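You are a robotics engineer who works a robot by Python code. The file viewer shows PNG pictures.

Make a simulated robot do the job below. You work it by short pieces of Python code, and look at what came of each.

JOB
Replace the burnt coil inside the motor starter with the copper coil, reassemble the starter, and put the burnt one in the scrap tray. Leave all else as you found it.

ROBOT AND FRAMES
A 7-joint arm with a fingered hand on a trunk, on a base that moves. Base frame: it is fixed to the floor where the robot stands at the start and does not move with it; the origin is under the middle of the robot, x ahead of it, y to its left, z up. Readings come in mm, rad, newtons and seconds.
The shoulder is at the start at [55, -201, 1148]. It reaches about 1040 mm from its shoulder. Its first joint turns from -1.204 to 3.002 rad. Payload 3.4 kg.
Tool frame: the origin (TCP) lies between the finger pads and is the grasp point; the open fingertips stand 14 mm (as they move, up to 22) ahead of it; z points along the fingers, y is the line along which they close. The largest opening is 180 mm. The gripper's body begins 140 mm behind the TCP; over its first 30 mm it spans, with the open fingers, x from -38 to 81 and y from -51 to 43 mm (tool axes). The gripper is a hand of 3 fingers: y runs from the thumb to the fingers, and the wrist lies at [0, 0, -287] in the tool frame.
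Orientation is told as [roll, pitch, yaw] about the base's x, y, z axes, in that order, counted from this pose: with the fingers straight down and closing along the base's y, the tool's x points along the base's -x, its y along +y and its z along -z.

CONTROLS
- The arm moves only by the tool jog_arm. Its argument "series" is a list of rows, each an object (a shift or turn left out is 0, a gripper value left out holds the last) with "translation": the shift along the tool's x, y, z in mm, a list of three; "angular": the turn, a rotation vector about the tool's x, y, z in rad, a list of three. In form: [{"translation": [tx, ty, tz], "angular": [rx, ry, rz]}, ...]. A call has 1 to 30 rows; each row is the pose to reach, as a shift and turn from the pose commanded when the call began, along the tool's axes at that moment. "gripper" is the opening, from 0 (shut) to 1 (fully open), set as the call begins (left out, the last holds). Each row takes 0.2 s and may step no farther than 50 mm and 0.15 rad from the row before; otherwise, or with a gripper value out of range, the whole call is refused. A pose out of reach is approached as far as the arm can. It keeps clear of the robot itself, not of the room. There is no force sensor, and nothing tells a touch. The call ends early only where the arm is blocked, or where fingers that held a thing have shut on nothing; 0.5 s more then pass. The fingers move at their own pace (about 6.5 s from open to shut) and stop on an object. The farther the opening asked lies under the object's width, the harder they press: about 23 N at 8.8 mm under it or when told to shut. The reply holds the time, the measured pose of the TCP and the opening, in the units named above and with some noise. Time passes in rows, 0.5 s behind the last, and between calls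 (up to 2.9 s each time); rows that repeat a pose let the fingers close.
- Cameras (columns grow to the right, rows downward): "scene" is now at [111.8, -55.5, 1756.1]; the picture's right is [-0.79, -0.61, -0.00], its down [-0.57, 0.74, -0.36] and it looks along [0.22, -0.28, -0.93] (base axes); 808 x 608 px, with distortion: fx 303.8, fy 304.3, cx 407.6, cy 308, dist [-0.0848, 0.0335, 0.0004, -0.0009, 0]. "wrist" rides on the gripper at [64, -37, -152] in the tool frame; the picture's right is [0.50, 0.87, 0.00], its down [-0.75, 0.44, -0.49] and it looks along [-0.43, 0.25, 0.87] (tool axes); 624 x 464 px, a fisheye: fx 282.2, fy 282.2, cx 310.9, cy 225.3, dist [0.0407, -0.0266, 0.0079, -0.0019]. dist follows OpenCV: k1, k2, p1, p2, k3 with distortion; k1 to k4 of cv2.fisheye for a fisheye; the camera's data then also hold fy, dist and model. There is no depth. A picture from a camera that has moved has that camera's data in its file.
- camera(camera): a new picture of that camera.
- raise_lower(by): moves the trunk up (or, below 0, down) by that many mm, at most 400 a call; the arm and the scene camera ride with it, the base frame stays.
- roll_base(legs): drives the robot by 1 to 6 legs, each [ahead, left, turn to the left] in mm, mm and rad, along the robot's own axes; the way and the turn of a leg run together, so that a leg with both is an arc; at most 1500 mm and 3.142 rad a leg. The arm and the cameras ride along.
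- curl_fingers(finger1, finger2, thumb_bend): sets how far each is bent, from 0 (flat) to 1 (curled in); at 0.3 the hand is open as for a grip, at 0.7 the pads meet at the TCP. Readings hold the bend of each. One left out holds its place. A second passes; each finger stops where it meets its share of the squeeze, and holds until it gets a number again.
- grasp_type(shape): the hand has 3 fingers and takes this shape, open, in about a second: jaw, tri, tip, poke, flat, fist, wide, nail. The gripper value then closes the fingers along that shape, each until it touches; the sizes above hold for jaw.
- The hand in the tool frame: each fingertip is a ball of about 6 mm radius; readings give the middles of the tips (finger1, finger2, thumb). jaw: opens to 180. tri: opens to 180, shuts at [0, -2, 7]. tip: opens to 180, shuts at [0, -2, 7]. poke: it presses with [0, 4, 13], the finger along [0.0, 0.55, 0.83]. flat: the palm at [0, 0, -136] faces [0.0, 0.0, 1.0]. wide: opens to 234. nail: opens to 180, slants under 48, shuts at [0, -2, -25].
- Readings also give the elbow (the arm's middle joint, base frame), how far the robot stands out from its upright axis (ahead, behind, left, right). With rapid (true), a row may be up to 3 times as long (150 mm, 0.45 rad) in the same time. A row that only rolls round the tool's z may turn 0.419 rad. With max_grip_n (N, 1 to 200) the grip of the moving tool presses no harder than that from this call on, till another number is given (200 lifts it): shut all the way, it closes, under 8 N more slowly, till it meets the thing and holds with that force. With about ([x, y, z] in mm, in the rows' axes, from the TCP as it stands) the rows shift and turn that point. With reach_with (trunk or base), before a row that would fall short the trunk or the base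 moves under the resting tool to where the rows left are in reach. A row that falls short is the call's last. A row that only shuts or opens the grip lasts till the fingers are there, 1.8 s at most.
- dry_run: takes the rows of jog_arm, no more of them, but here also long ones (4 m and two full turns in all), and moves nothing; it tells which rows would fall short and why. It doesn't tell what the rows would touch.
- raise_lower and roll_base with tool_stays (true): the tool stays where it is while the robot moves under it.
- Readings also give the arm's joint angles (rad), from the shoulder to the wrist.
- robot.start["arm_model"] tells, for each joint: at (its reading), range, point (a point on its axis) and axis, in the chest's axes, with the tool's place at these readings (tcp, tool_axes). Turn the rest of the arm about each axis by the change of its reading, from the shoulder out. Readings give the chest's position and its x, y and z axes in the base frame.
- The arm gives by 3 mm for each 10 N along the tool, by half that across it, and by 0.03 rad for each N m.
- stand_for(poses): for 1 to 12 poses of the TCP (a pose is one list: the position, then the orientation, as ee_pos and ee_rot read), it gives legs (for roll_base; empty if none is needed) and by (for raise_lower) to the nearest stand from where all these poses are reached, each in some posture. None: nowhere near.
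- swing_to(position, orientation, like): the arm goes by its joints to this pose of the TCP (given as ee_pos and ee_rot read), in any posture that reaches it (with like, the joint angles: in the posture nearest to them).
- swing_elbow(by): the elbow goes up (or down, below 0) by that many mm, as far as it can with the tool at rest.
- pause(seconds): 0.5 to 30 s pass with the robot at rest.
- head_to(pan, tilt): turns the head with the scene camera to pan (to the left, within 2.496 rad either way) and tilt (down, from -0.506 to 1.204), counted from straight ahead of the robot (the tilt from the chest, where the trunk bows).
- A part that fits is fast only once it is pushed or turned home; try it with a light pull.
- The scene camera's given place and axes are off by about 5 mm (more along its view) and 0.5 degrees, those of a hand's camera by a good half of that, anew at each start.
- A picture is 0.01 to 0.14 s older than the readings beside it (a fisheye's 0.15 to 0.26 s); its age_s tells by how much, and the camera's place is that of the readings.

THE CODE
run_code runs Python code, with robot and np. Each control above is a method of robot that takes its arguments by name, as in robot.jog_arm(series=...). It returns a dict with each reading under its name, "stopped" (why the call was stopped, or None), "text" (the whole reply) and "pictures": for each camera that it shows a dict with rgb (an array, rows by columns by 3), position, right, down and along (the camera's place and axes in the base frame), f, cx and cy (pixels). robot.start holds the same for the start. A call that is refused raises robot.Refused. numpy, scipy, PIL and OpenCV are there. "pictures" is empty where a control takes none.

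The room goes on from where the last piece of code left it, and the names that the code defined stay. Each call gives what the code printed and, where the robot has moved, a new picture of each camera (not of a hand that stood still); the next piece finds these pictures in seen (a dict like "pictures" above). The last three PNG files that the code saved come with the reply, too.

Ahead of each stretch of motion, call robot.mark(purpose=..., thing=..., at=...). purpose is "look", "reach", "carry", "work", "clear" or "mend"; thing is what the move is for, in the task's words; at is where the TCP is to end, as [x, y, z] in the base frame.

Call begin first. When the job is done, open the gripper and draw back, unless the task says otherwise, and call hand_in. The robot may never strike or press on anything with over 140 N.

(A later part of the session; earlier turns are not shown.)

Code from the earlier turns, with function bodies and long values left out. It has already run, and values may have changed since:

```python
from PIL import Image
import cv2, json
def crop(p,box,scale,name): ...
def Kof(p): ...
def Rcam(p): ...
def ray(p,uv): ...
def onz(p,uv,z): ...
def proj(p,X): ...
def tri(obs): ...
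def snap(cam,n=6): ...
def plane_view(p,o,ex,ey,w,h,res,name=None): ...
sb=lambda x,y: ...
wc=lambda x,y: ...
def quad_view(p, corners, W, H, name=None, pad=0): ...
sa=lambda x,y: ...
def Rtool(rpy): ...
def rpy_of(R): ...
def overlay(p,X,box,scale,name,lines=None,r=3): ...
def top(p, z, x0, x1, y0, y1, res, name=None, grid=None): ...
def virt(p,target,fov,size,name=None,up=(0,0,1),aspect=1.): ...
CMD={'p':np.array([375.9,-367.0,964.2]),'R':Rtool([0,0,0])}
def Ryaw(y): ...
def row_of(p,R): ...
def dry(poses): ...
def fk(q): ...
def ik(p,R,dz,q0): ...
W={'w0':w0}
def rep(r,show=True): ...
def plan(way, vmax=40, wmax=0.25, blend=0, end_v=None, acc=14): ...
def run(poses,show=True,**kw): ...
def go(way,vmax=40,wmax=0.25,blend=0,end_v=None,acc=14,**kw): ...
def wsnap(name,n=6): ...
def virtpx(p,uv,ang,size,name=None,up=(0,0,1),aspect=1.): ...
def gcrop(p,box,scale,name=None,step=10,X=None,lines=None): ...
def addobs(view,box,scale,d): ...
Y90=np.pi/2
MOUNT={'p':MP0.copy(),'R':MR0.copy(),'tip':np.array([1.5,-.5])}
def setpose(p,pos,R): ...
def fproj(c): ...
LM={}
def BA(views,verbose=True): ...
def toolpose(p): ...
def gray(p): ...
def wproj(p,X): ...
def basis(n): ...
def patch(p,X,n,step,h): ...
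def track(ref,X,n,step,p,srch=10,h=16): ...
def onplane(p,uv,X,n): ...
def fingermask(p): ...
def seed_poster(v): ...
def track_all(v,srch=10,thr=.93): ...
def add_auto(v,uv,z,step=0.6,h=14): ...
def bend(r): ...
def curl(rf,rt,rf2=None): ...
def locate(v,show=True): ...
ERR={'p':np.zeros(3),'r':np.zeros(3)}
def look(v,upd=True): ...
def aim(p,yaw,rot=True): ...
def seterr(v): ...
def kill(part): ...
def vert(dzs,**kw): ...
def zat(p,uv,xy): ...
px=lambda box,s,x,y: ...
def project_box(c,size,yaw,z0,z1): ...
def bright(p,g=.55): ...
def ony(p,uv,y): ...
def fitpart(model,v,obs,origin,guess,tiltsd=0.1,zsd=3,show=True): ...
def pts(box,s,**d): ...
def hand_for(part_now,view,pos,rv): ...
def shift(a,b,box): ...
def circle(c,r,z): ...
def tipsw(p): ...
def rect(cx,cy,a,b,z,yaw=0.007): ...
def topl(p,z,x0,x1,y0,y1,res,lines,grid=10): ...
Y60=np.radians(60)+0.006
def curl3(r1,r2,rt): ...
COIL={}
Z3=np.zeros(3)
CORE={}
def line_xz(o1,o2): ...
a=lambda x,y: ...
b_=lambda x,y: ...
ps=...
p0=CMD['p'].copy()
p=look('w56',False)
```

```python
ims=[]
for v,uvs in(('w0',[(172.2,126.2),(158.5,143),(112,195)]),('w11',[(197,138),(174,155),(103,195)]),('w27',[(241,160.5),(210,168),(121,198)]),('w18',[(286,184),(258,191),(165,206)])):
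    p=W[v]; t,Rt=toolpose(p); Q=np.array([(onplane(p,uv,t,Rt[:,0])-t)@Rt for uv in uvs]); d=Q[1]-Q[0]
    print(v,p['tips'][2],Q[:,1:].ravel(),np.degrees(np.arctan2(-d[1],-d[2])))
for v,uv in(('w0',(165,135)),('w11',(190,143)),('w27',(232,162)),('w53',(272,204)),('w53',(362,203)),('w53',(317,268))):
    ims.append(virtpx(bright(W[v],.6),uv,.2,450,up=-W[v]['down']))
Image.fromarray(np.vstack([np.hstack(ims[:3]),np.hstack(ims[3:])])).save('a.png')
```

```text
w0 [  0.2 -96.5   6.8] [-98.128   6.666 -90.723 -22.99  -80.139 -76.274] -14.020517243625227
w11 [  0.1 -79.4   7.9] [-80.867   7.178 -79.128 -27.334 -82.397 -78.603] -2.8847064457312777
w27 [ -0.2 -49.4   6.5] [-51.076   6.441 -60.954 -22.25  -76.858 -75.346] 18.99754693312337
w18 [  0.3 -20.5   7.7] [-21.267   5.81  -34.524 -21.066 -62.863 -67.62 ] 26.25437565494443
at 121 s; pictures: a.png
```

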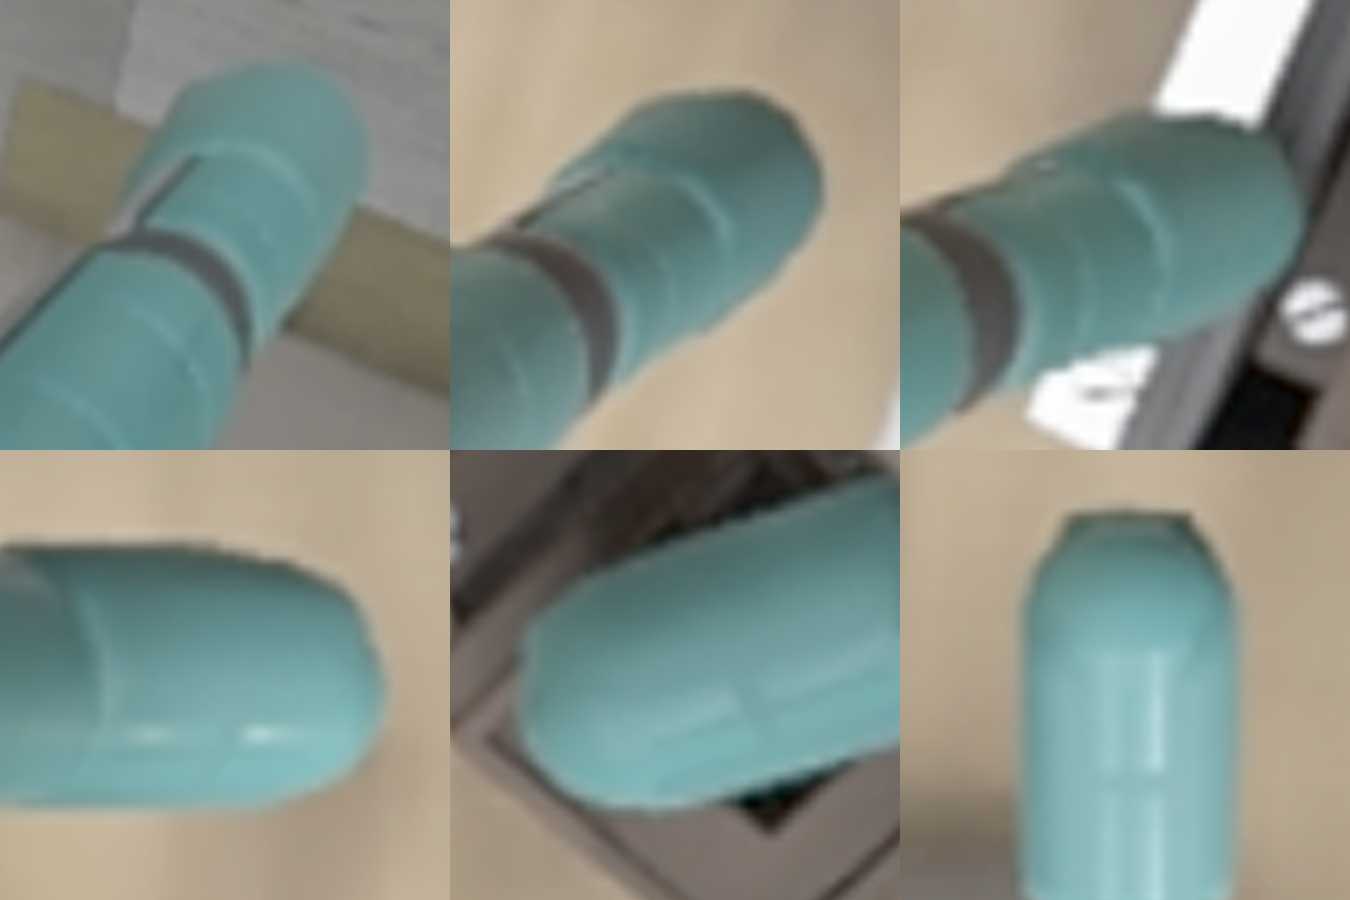

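```python
import inspect
print(sorted(W,key=lambda k:(len(k),k)))
p=wsnap('w57')
Image.fromarray(cv2.resize(p['rgb'],None,fx=2,fy=2,interpolation=cv2.INTER_CUBIC)).save('a.png')
Image.fromarray(cv2.resize(W['w52']['rgb'],None,fx=2,fy=2,interpolation=cv2.INTER_CUBIC)).save('b.png')
Image.fromarray(cv2.resize(W['w53']['rgb'],None,fx=2,fy=2,interpolation=cv2.INTER_CUBIC)).save('c.png')
for k in ['w52','w53','w54','w55','w56']: print(k,W[k]['position'],toolpose(W[k])[0])
```

```text
['w0', 'w1', 'w2', 'w3', 'w4', 'w5', 'w6', 'w7', 'w8', 'w9', 'w10', 'w11', 'w12', 'w13', 'w14', 'w15', 'w16', 'w17', 'w18', 'w19', 'w20', 'w21', 'w22', 'w23', 'w24', 'w25', 'w26', 'w27', 'w28', 'w29', 'w30', 'w31', 'w32', 'w33', 'w34', 'w35', 'w36', 'w37', 'w38', 'w39', 'w40', 'w41', 'w42', 'w43', 'w44', 'w45', 'w46', 'w47', 'w48', 'w49', 'w50', 'w51', 'w52', 'w53', 'w54', 'w55', 'w56', 'w51b']
w52 [ 425.183  -80.28  1028.371] [427.97  -11.513 878.251]
w53 [353.518 -65.087 984.843] [356.123   3.859 834.801]
w54 [ 452.234 -146.529  997.742] [449.262 -78.109 847.466]
w55 [ 453.524 -143.868  987.362] [449.727 -75.265 837.188]
w56 [ 444.373 -144.471  986.061] [440.798 -75.955 835.842]
at 121 s; pictures: a.png, b.png, c.png
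```

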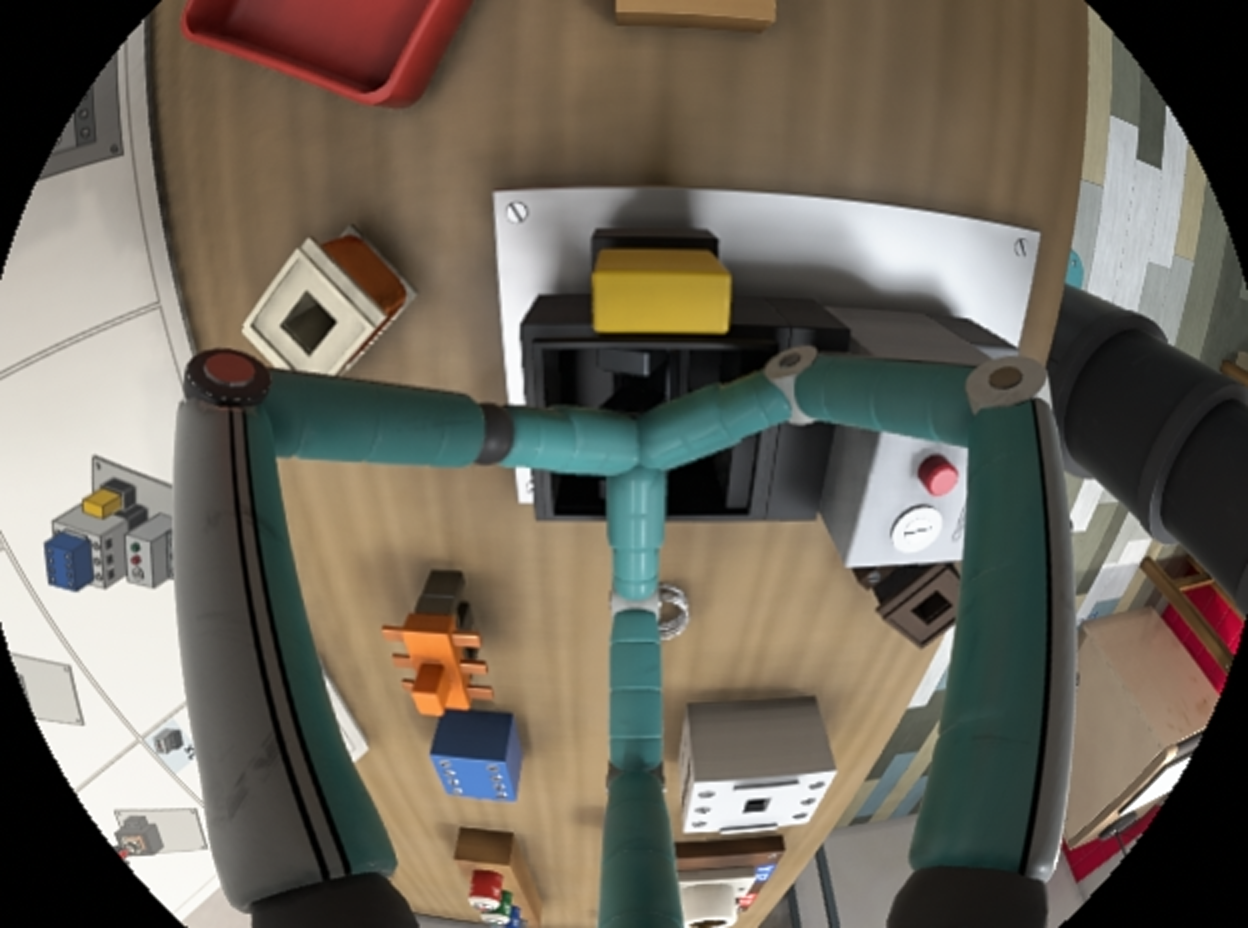

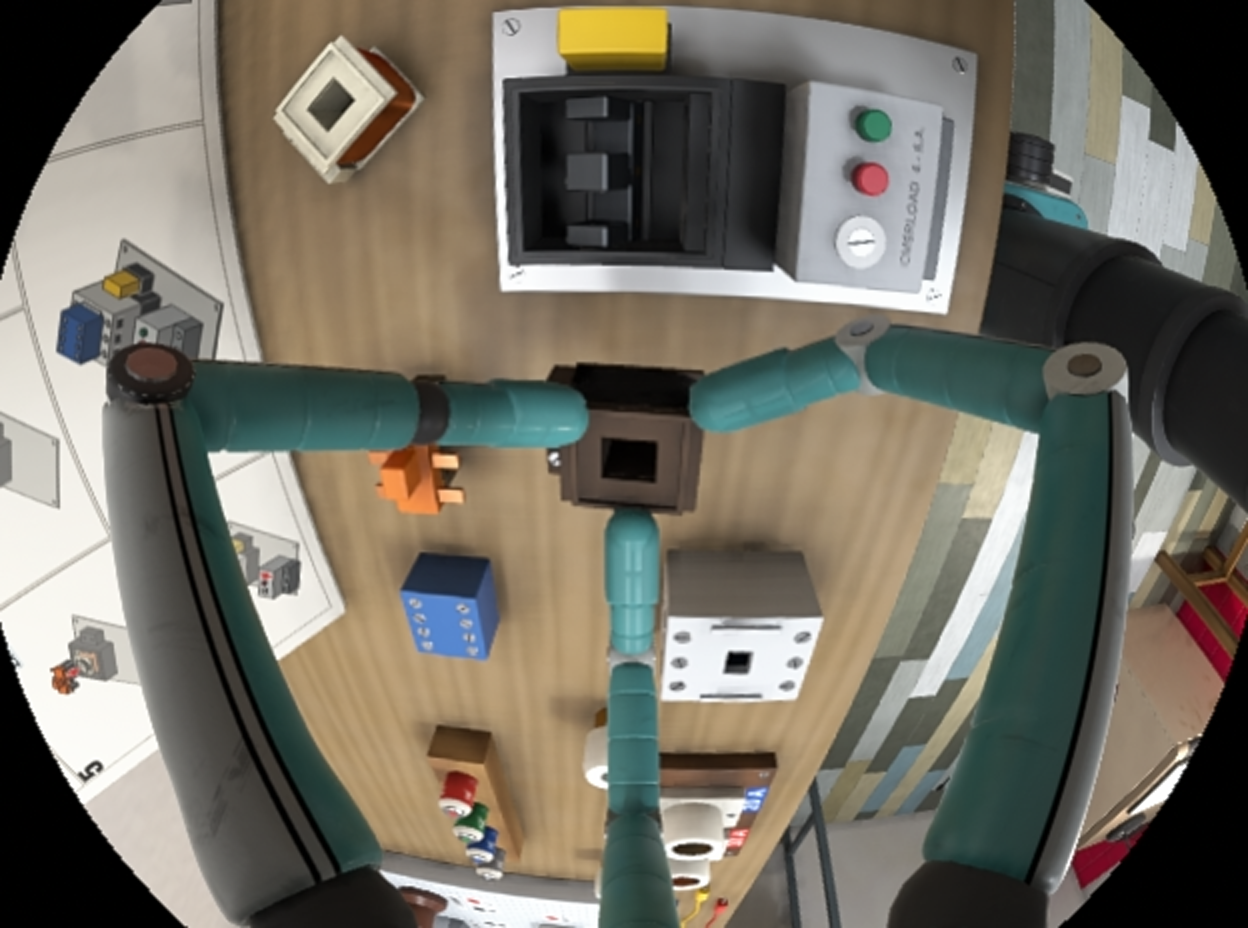

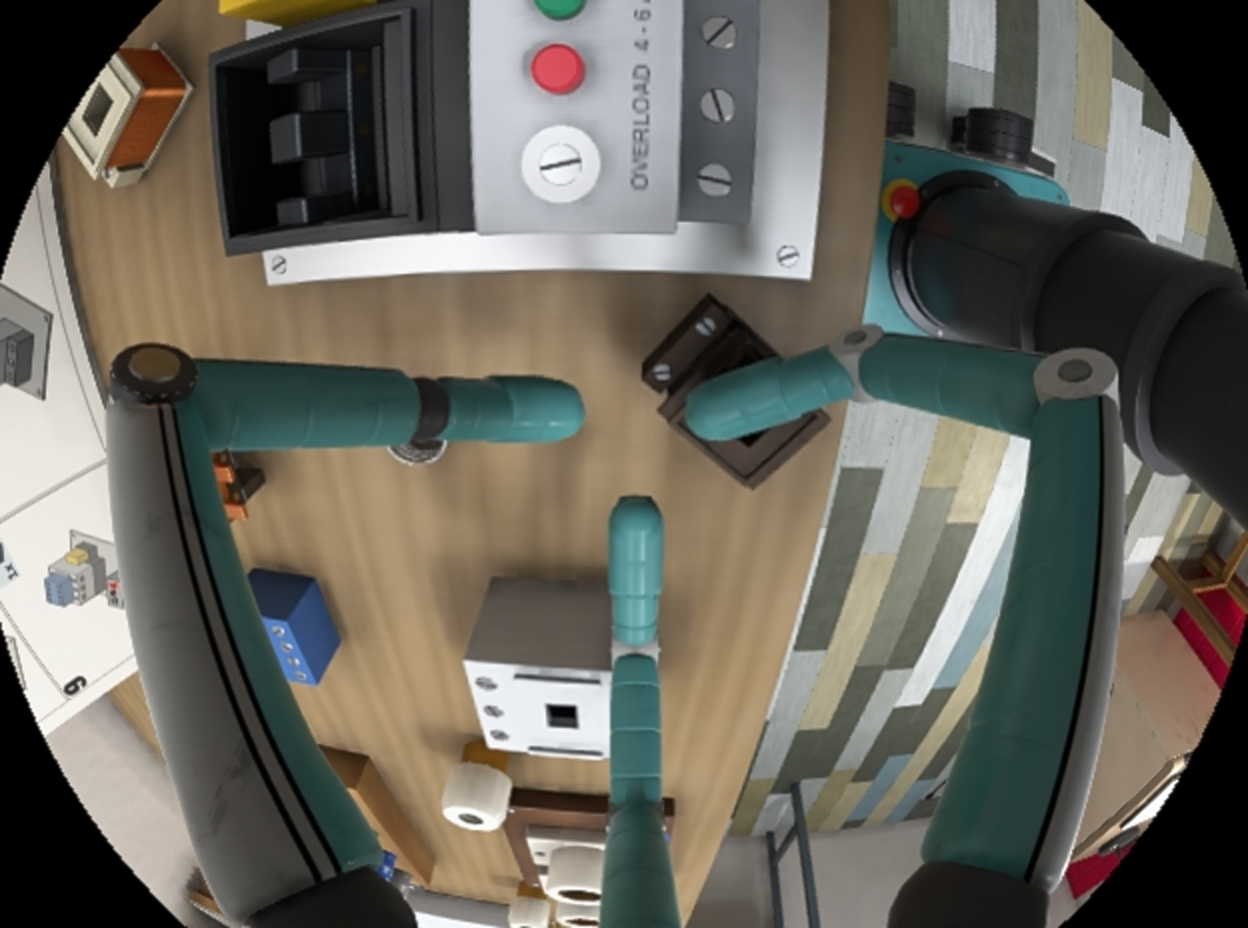

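```python
print(MOUNT['tip'])
robot.mark(purpose='mend',thing='iron core of the starter',at=[425,-67,892])
p1=CMD['p']+[0,0,18]
r=go([(p1,CMD['R']),aim([425,-67,892],Y90)],vmax=30,wmax=0.13,blend=8,max_grip_n=200)
rep(robot.grasp_type(shape='jaw'))
r=rep(robot.curl_fingers(finger1=0.2,finger2=0.2,thumb_bend=bend(60)))
p=look('w58')
Image.fromarray(cv2.resize(bright(p,1.6)['rgb'] if isinstance(bright(p,1.6),dict) else bright(p,1.6),None,fx=2,fy=2,interpolation=cv2.INTER_CUBIC)).save('a.png')
```

```text
[ 1.715 -0.848]
t 122.7 stopped: None | cmd [425.338 -67.291 891.4  ] [ 0.004 -0.002  1.572] | ee [425.7, -66.0, 892.4] [0.003, -0.002, 1.57]
   open 0.2 bend [0.74, 0.74, 0.49] tips [[4.5, 2.7, -23.9], [-4.6, 3.4, -25.5], [-0.1, -5.3, -25.9]] q [1.319, 0.656, -1.468, 1.909, -1.799, 1.581, 1.239] trunk [-377.0, 166.0]
t 123.6 stopped: None | cmd [425.338 -67.291 891.4  ] [ 0.004 -0.002  1.572] | ee [425.6, -66.2, 892.5] [0.003, -0.002, 1.57]
   open 177.6 bend [0.32, 0.32, 0.3] tips [[79.4, 47.3, 9.0], [-79.1, 45.8, 7.8], [-0.5, -95.8, 6.7]] q [1.319, 0.656, -1.468, 1.909, -1.799, 1.581, 1.239] trunk [-377.0, 166.0]
t 125.1 stopped: None | cmd [425.338 -67.291 891.4  ] [ 0.004 -0.002  1.572] | ee [425.6, -66.1, 892.5] [0.003, -0.002, 1.57]
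   open 137.3 bend [0.2, 0.2, 0.44] tips [[95.8, 56.7, 0.5], [-96.5, 54.7, 0.6], [-0.5, -62.2, 7.3]] q [1.319, 0.656, -1.468, 1.909, -1.799, 1.581, 1.239] trunk [-377.0, 166.0]
w58 vision tcp [424.621 -66.265 891.521] [ 0.001 -0.001  1.574] -cmd [-0.716  1.025  0.121] [-0.    -0.002  0.002] -read [-0.128  0.331 -1.018] n 17 px [0.1 0.  0.1 0.  0.1 0.1 0.1 0.2 0.1 0.2 0.1 0.1 0.2 0.1 0.1 0.2 0. ]
at 125 s; pictures: scene, wrist, a.png
```

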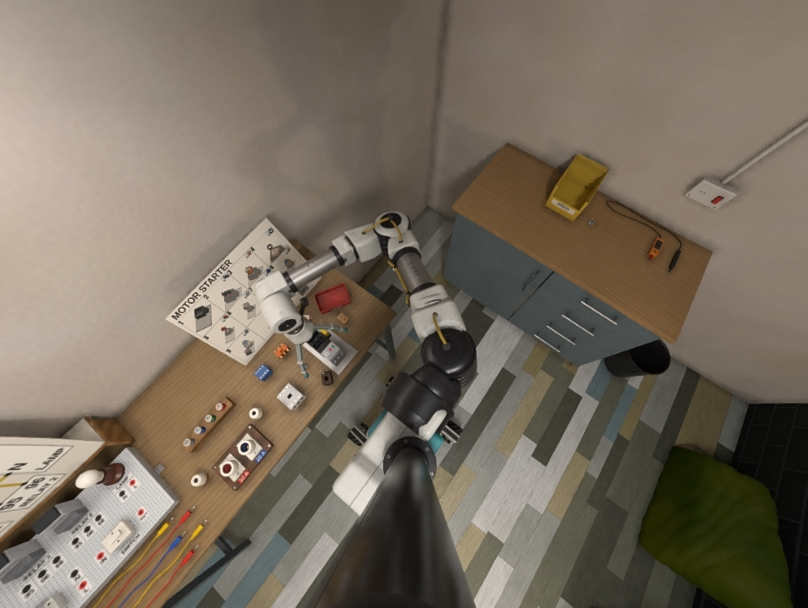

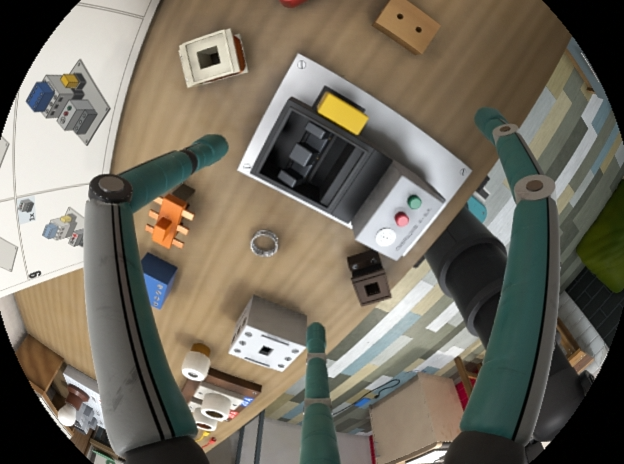

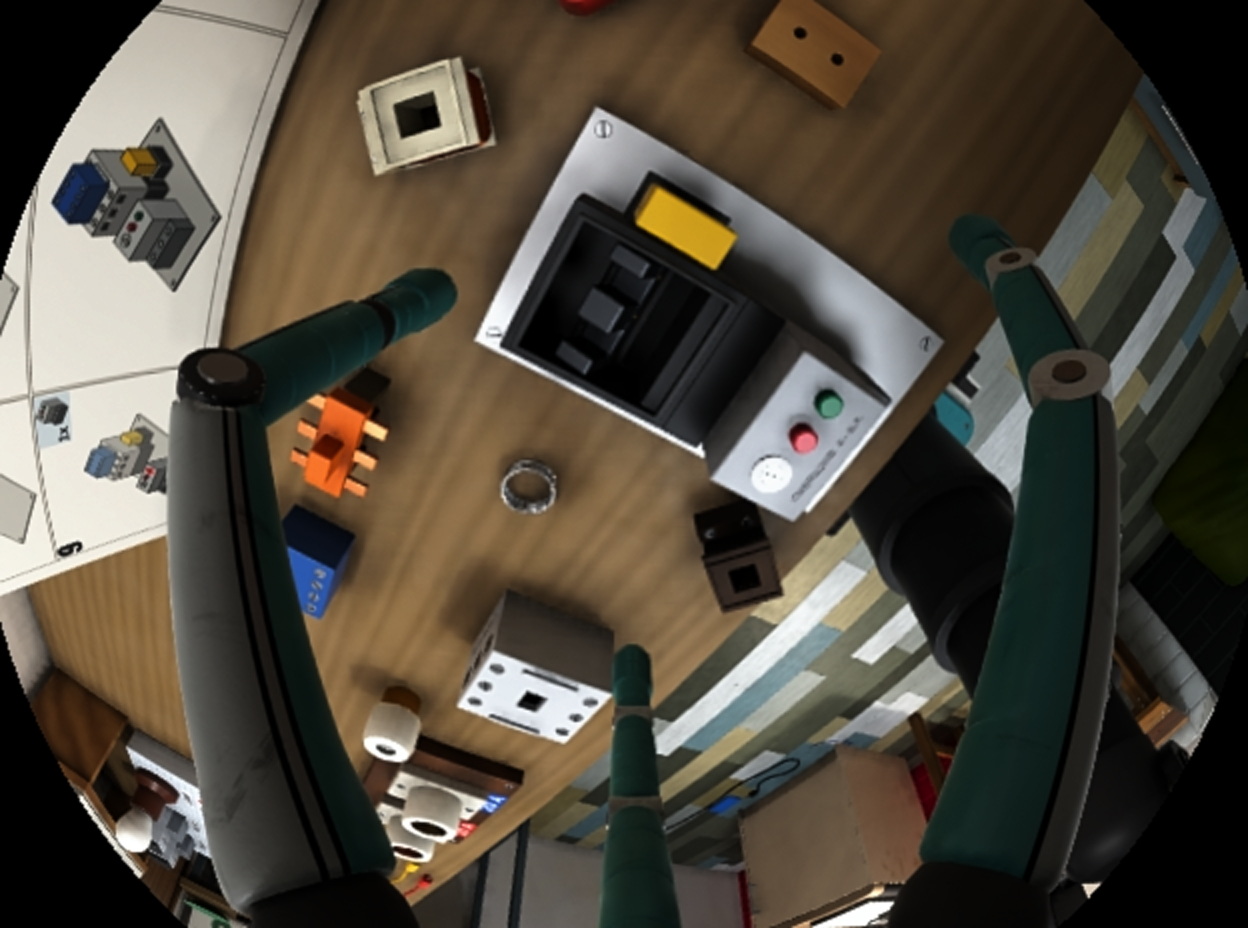

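```python
p=W['w58']
X=np.array(list(CORE.values()))
pb=bright(p,0.5)
gcrop(pb,(245,90,385,230),8,'a.png',X=X)
T=tipsw(p); print(T)
def sph(p,c,r):
    d=c-p['position']; d/=np.linalg.norm(d); a=np.cross(d,[1,0,0]); a/=np.linalg.norm(a); b=np.cross(d,a)
    t=np.linspace(0,2*np.pi,40); return c+r*(np.outer(np.cos(t),a)+np.outer(np.sin(t),b))
gcrop(pb,(170,115,250,185),12,'b.png',X=T,lines=[sph(p,T[2],6.0)]);
```

```text
[[ 367.368 -163.729  891.818]
 [ 368.759   31.546  891.982]
 [ 488.525  -65.557  884.98 ]]
at 125 s; pictures: a.png, b.png
```

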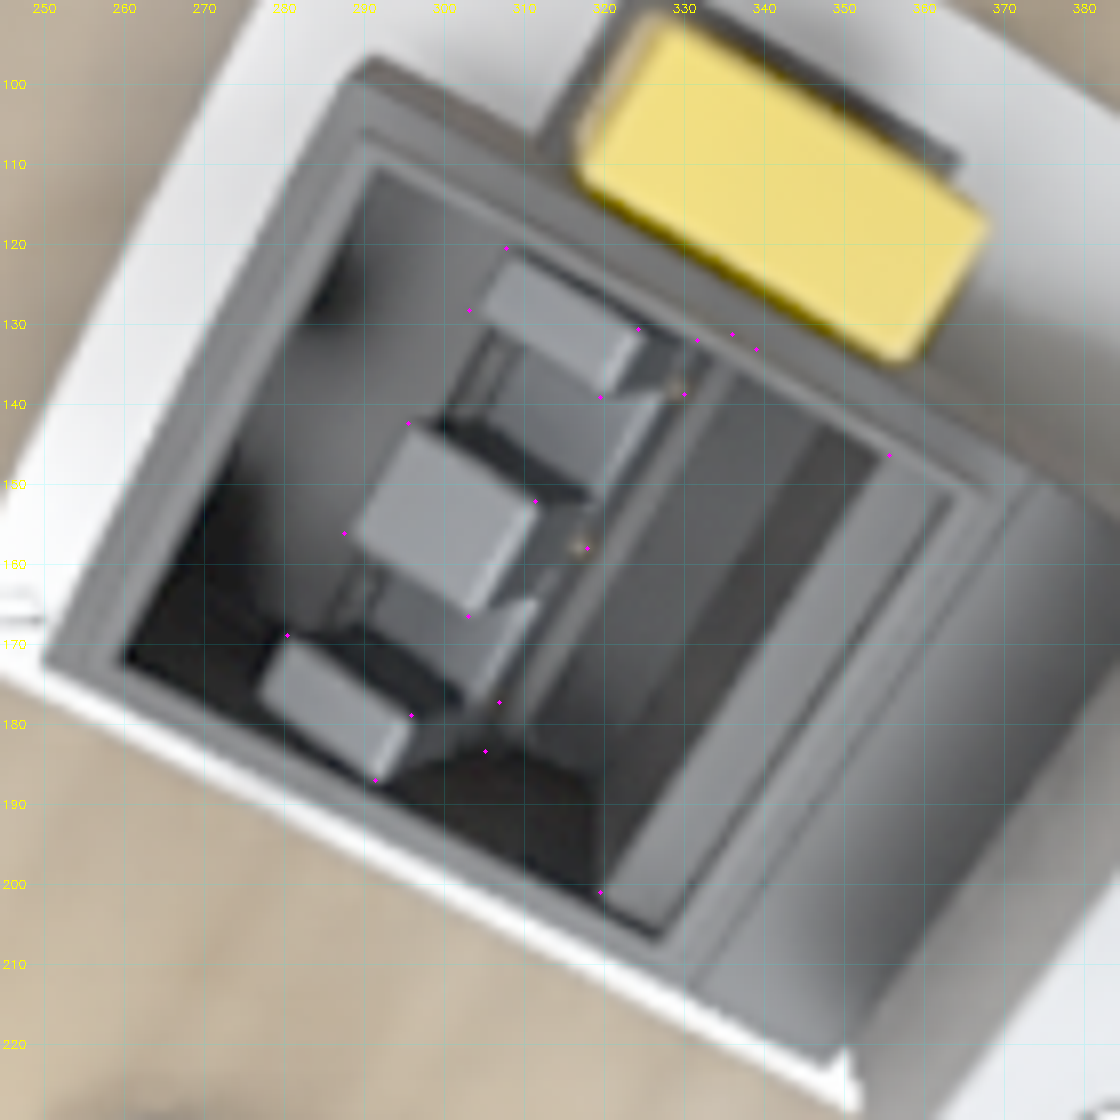

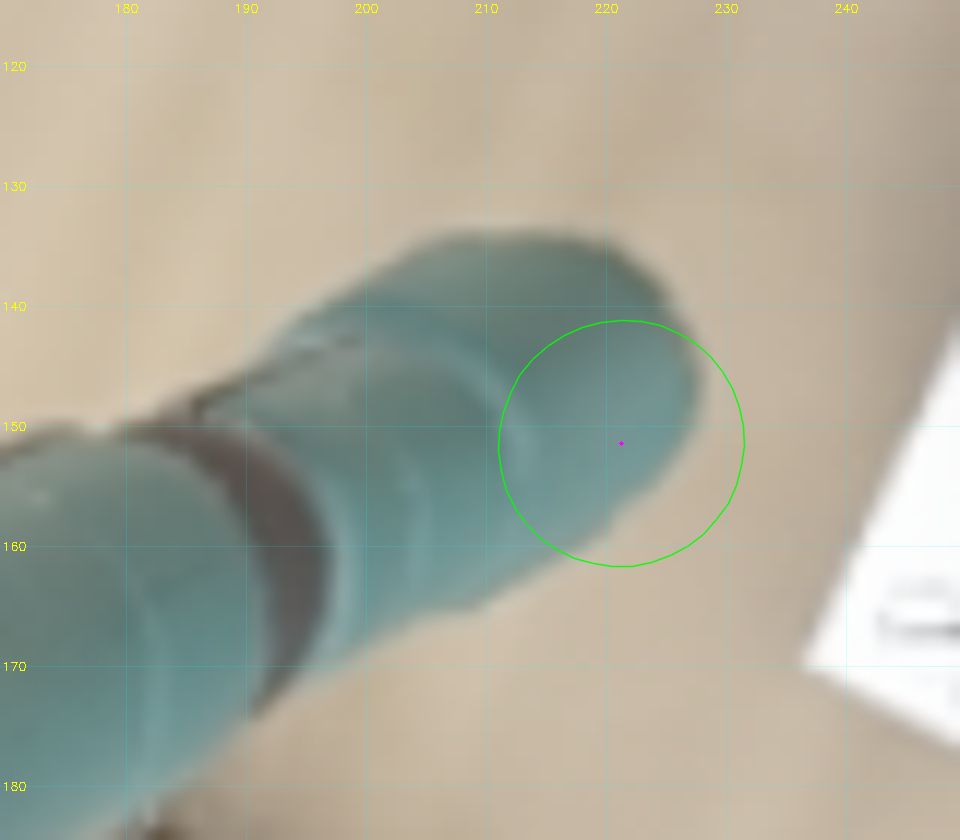

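```python
robot.mark(purpose='mend',thing='iron core of the starter',at=[392,-67.3,876])
ps=plan([aim([392,-67.3,876],Y90)],vmax=25)
r=run(ps+[ps[-1]])
p=look('w59')
pb=bright(p,0.5)
T=tipsw(p); print(T)
gcrop(pb,(170,80,330,220),7,'a.png',X=np.r_[X,T],lines=[sph(p,T[2],6.0)]);
```

```text
t 126.2 stopped: None | cmd [392.716 -68.325 875.879] [ 0.002 -0.     1.569] | ee [392.5, -67.9, 877.6] [0.001, -0.002, 1.57]
   open 136.6 bend [0.2, 0.2, 0.46] tips [[95.8, 56.7, 0.5], [-96.5, 54.7, 0.6], [0.4, -61.2, 7.1]] q [1.285, 0.675, -1.487, 2.0, -1.84, 1.571, 1.314] trunk [-377.0, 166.0]
w59 vision tcp [392.245 -66.653 876.695] [-0.001 -0.002  1.574] -cmd [-0.472  1.672  0.817] [ 0.001 -0.003  0.005] -read [ 0.454  0.874 -0.299] n 16 px [0.1 0.2 0.1 0.2 0.  0.1 0.2 0.1 0.1 0.1 0.3 0.1 0.1 0.2 0.2 0.9]
[[ 335.031 -164.141  876.838]
 [ 336.341   31.135  877.039]
 [ 455.167  -66.821  870.505]]
at 126 s; pictures: scene, wrist, a.png
```

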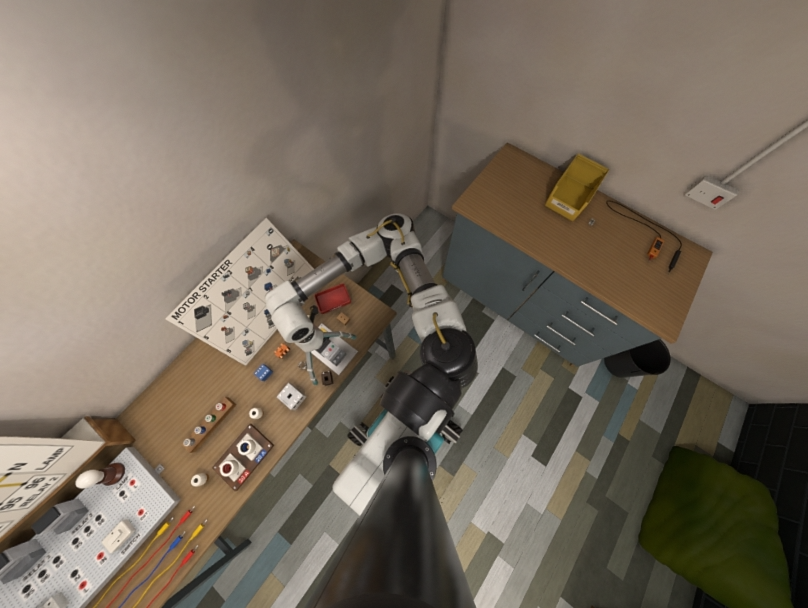

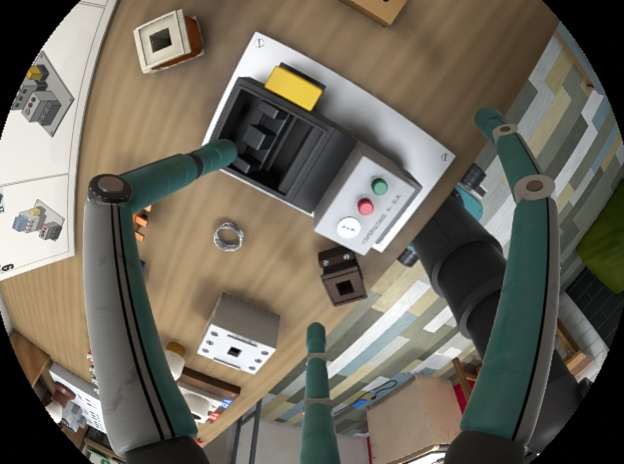

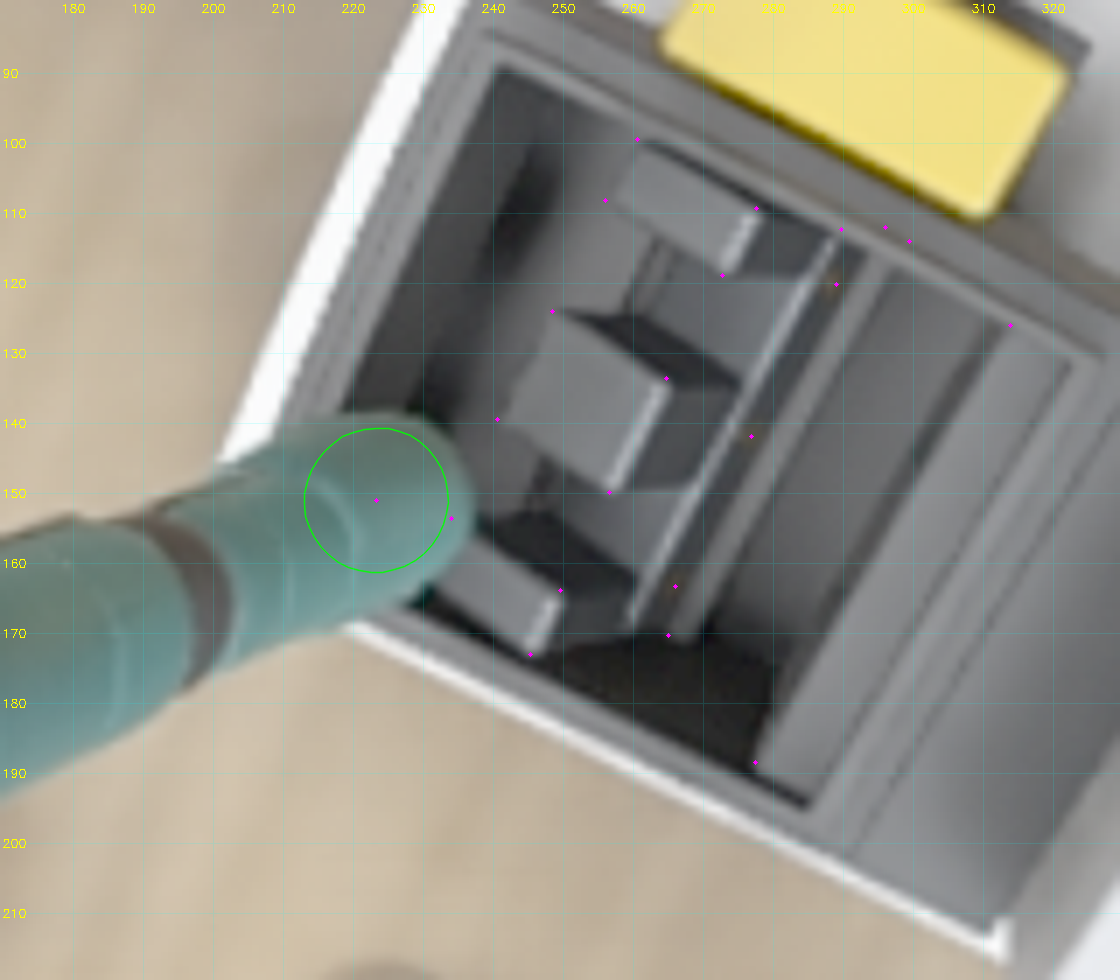

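```python
robot.mark(purpose='mend',thing='iron core of the starter',at=[392.6,-67,861.7])
tp,_=aim([392.6,-67,861.7],Y90)
ps=plan([(tp,CMD['R'])],vmax=8,end_v=3)
r=run(ps+[ps[-1]])
p=look('w60',upd=False)
pb=bright(p,0.5)
T=tipsw(p); print(T)
gcrop(pb,(170,80,330,220),7,'a.png',X=np.r_[X,T],lines=[sph(p,T[2],6.0)]);
```

```text
t 127.6 stopped: None | cmd [393.072 -68.672 860.883] [ 0.002 -0.     1.569] | ee [393.5, -68.4, 862.3] [0.001, -0.002, 1.57]
   open 136.0 bend [0.2, 0.2, 0.46] tips [[95.8, 56.7, 0.5], [-96.5, 54.7, 0.6], [-0.4, -59.9, 6.9]] q [1.264, 0.677, -1.499, 1.984, -1.864, 1.55, 1.3] trunk [-377.0, 166.0]
w60 vision tcp [392.585 -68.473 861.438] [-0.001 -0.001  1.573] -cmd [-0.487  0.199  0.555] [ 0.    -0.003  0.005] -read [-0.417  0.13  -0.503] n 16 px [0.1 0.2 0.2 0.1 0.3 0.1 0.1 0.1 0.1 0.3 0.1 0.2 0.1 0.1 0.7 0.7]
[[ 335.284 -165.91   861.704]
 [ 336.77    29.365  861.703]
 [ 454.202  -67.908  855.422]]
at 128 s; pictures: scene, wrist, a.png
```

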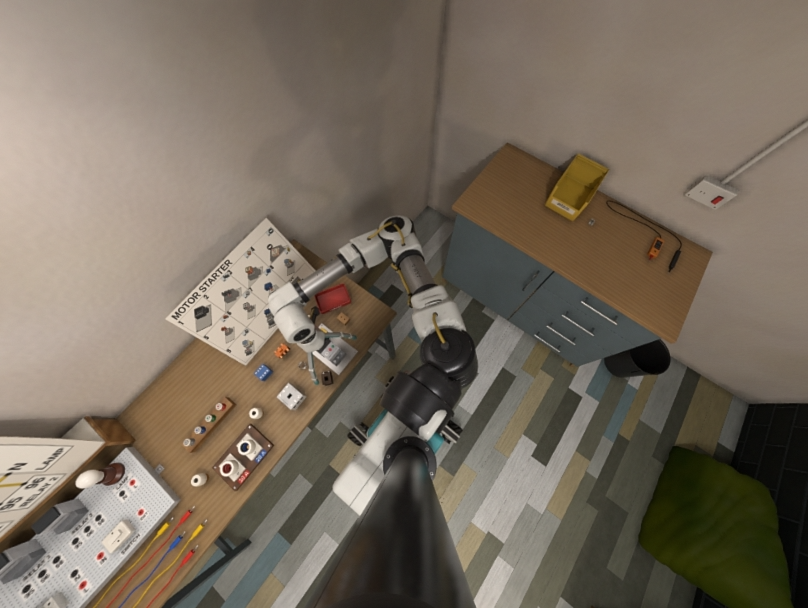

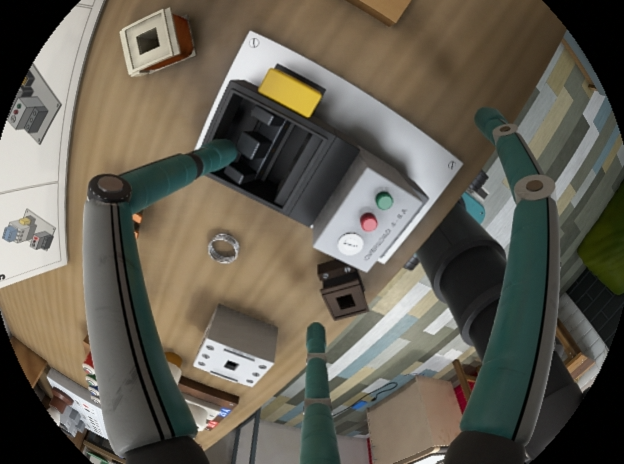

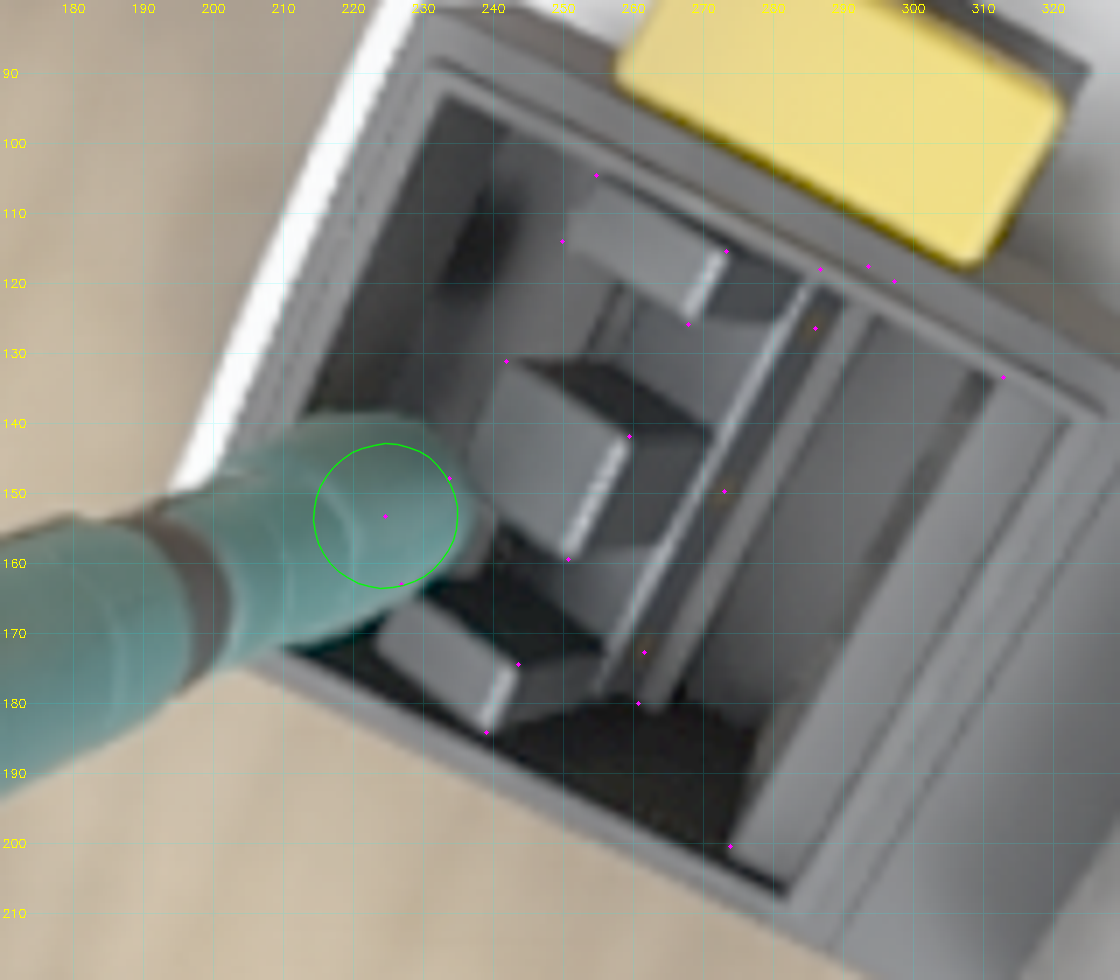

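```python
robot.mark(purpose='mend',thing='iron core of the starter',at=[385,-67.2,858.5])
p0=CMD['p'].copy()
ds=[(-0.3,0.8,-1.5),(-1,1.2,-2.8),(-3,1.2,-3),(-5.5,1.2,-3),(-7.5,1.2,-3),(-7.5,1.2,-3)]
r=run([(p0+d,CMD['R']) for d in ds])
p=look('w61',upd=False)
pb=bright(p,0.5)
T=tipsw(p); print(T)
SEATC=[rect(436.6,-78.1,13.95,11.8,853,0),rect(436.6,-97.45,13.95,6.3,853,0),rect(436.6,-58.65,13.95,6.7,853,0)]
gcrop(pb,(170,80,330,220),7,'a.png',X=np.r_[X,T],lines=SEATC);
```

```text
t 129.4 stopped: None | cmd [385.572 -67.472 857.883] [ 0.002 -0.     1.569] | ee [386.0, -66.8, 860.1] [0.003, -0.002, 1.57]
   open 137.6 bend [0.2, 0.2, 0.41] tips [[95.8, 56.7, 0.5], [-96.5, 54.7, 0.6], [-0.6, -61.9, 10.5]] q [1.255, 0.674, -1.503, 2.002, -1.873, 1.552, 1.321] trunk [-377.0, 166.0]
w61 vision tcp [384.887 -66.487 858.64 ] [-0.    -0.001  1.573] -cmd [-0.684  0.985  0.757] [ 0.001 -0.003  0.005] -read [-0.518  0.212 -1.234] n 13 px [0.3 0.1 0.2 0.3 0.1 0.3 0.  0.3 0.1 0.3 0.1 0.2 0.6]
[[ 327.583 -163.922  858.85 ]
 [ 329.075   31.353  858.988]
 [ 448.504  -65.71   849.012]]
at 129 s; pictures: scene, wrist, a.png
```

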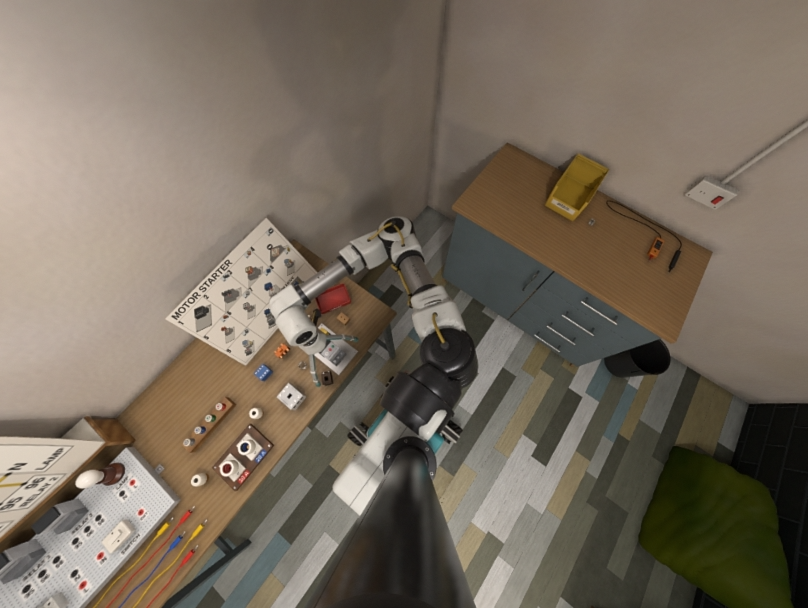

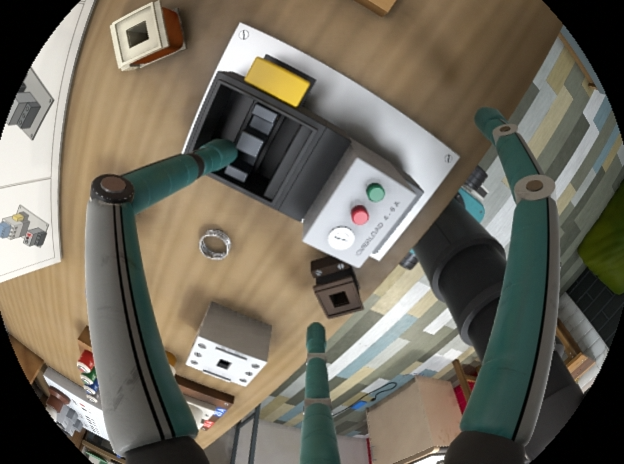

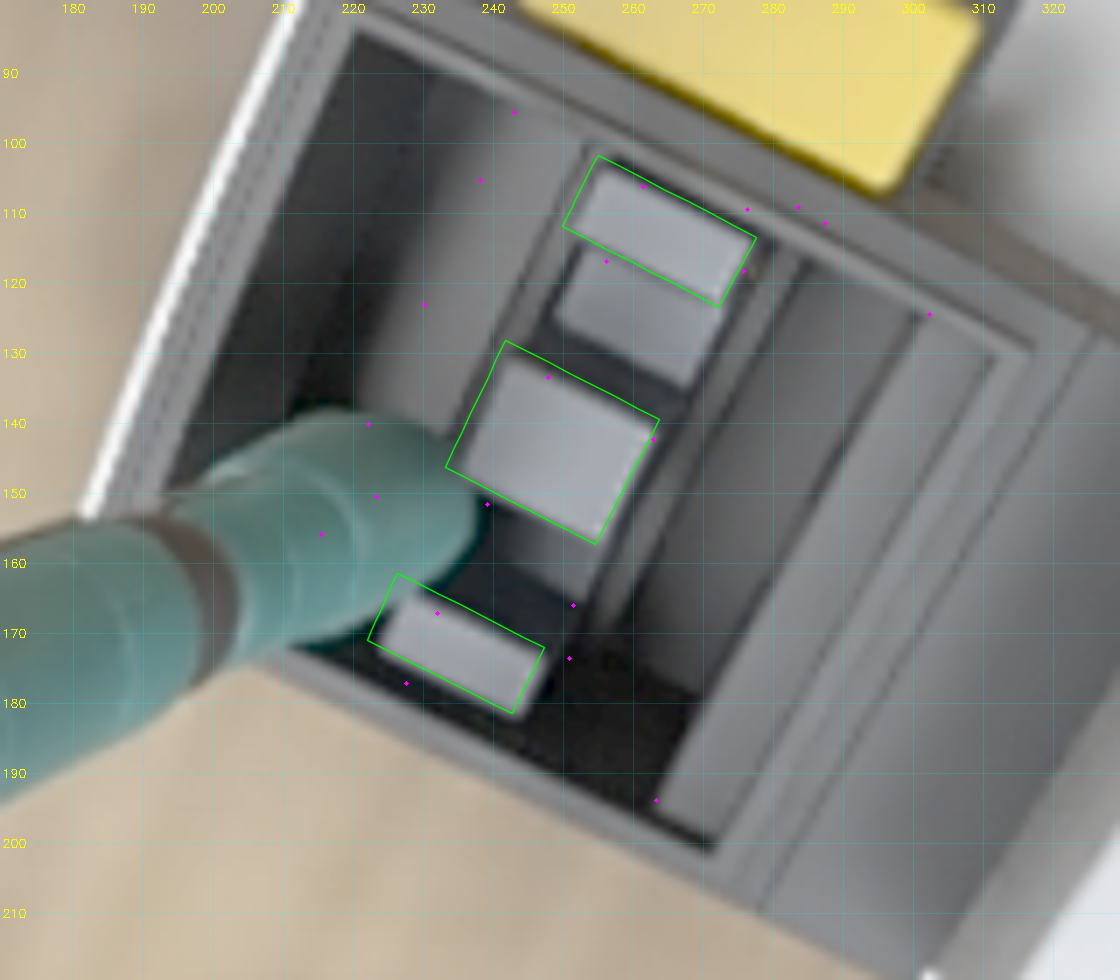

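```python
print(COIL,Z3)
print({k:np.round(v,1) for k,v in LM.items() if abs(v[0]-532)<35 and abs(v[1]+106)<35})
ims=[]
for v in ['w52','w53','w57','w58','w59','w61']:
    p=W[v]; u=wproj(p,np.array([[532.5,-106.5,835]]))[0]; b=(int(u[0])-50,max(0,int(u[1])-45),int(u[0])+50,max(0,int(u[1])-45)+90)
    print(v,b); ims.append(gcrop(p,b,5))
Image.fromarray(np.vstack([np.hstack(ims[:3]),np.hstack(ims[3:])])).save('a.png')
```

```text
{'hBR': (7.3, -6.25, 0), 'iBR': (13.5, -13.5, 1.8), 'oBR': (15.5, -15.5, 1.8), 'fBR': (19.2, -15.5, 0), 'hFR': (-7.3, -6.25, 0), 'iFR': (-13.5, -13.5, 1.8), 'oFR': (-15.5, -15.5, 1.8), 'fFR': (-19.2, -15.5, 0), 'hFL': (-7.3, 6.25, 0), 'iFL': (-13.5, 13.5, 1.8), 'oFL': (-15.5, 15.5, 1.8), 'fFL': (-19.2, 15.5, 0), 'hBL': (7.3, 6.25, 0), 'iBL': (13.5, 13.5, 1.8), 'oBL': (15.5, 15.5, 1.8), 'fBL': (19.2, 15.5, 0), 'tsL': (22.5, 9, -15), 'tsR': (22.5, -9, -15)} [0. 0. 0.]
{'coilC': array([ 532.3, -107.6,  846.7]), 'c1': array([ 528.3, -131.8,  844.7]), 'c2': array([ 507.3, -108.1,  846.9]), 'c3': array([537.3, -82.3, 847.5]), 'c4': array([ 557.4, -107.1,  846.3])}
w52 (122, 9, 222, 99)
w53 (10, 10, 110, 100)
w57 (112, 115, 212, 205)
w58 (162, 14, 262, 104)
w59 (117, 0, 217, 90)
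w61 (95, 0, 195, 90)
at 129 s; pictures: a.png
```

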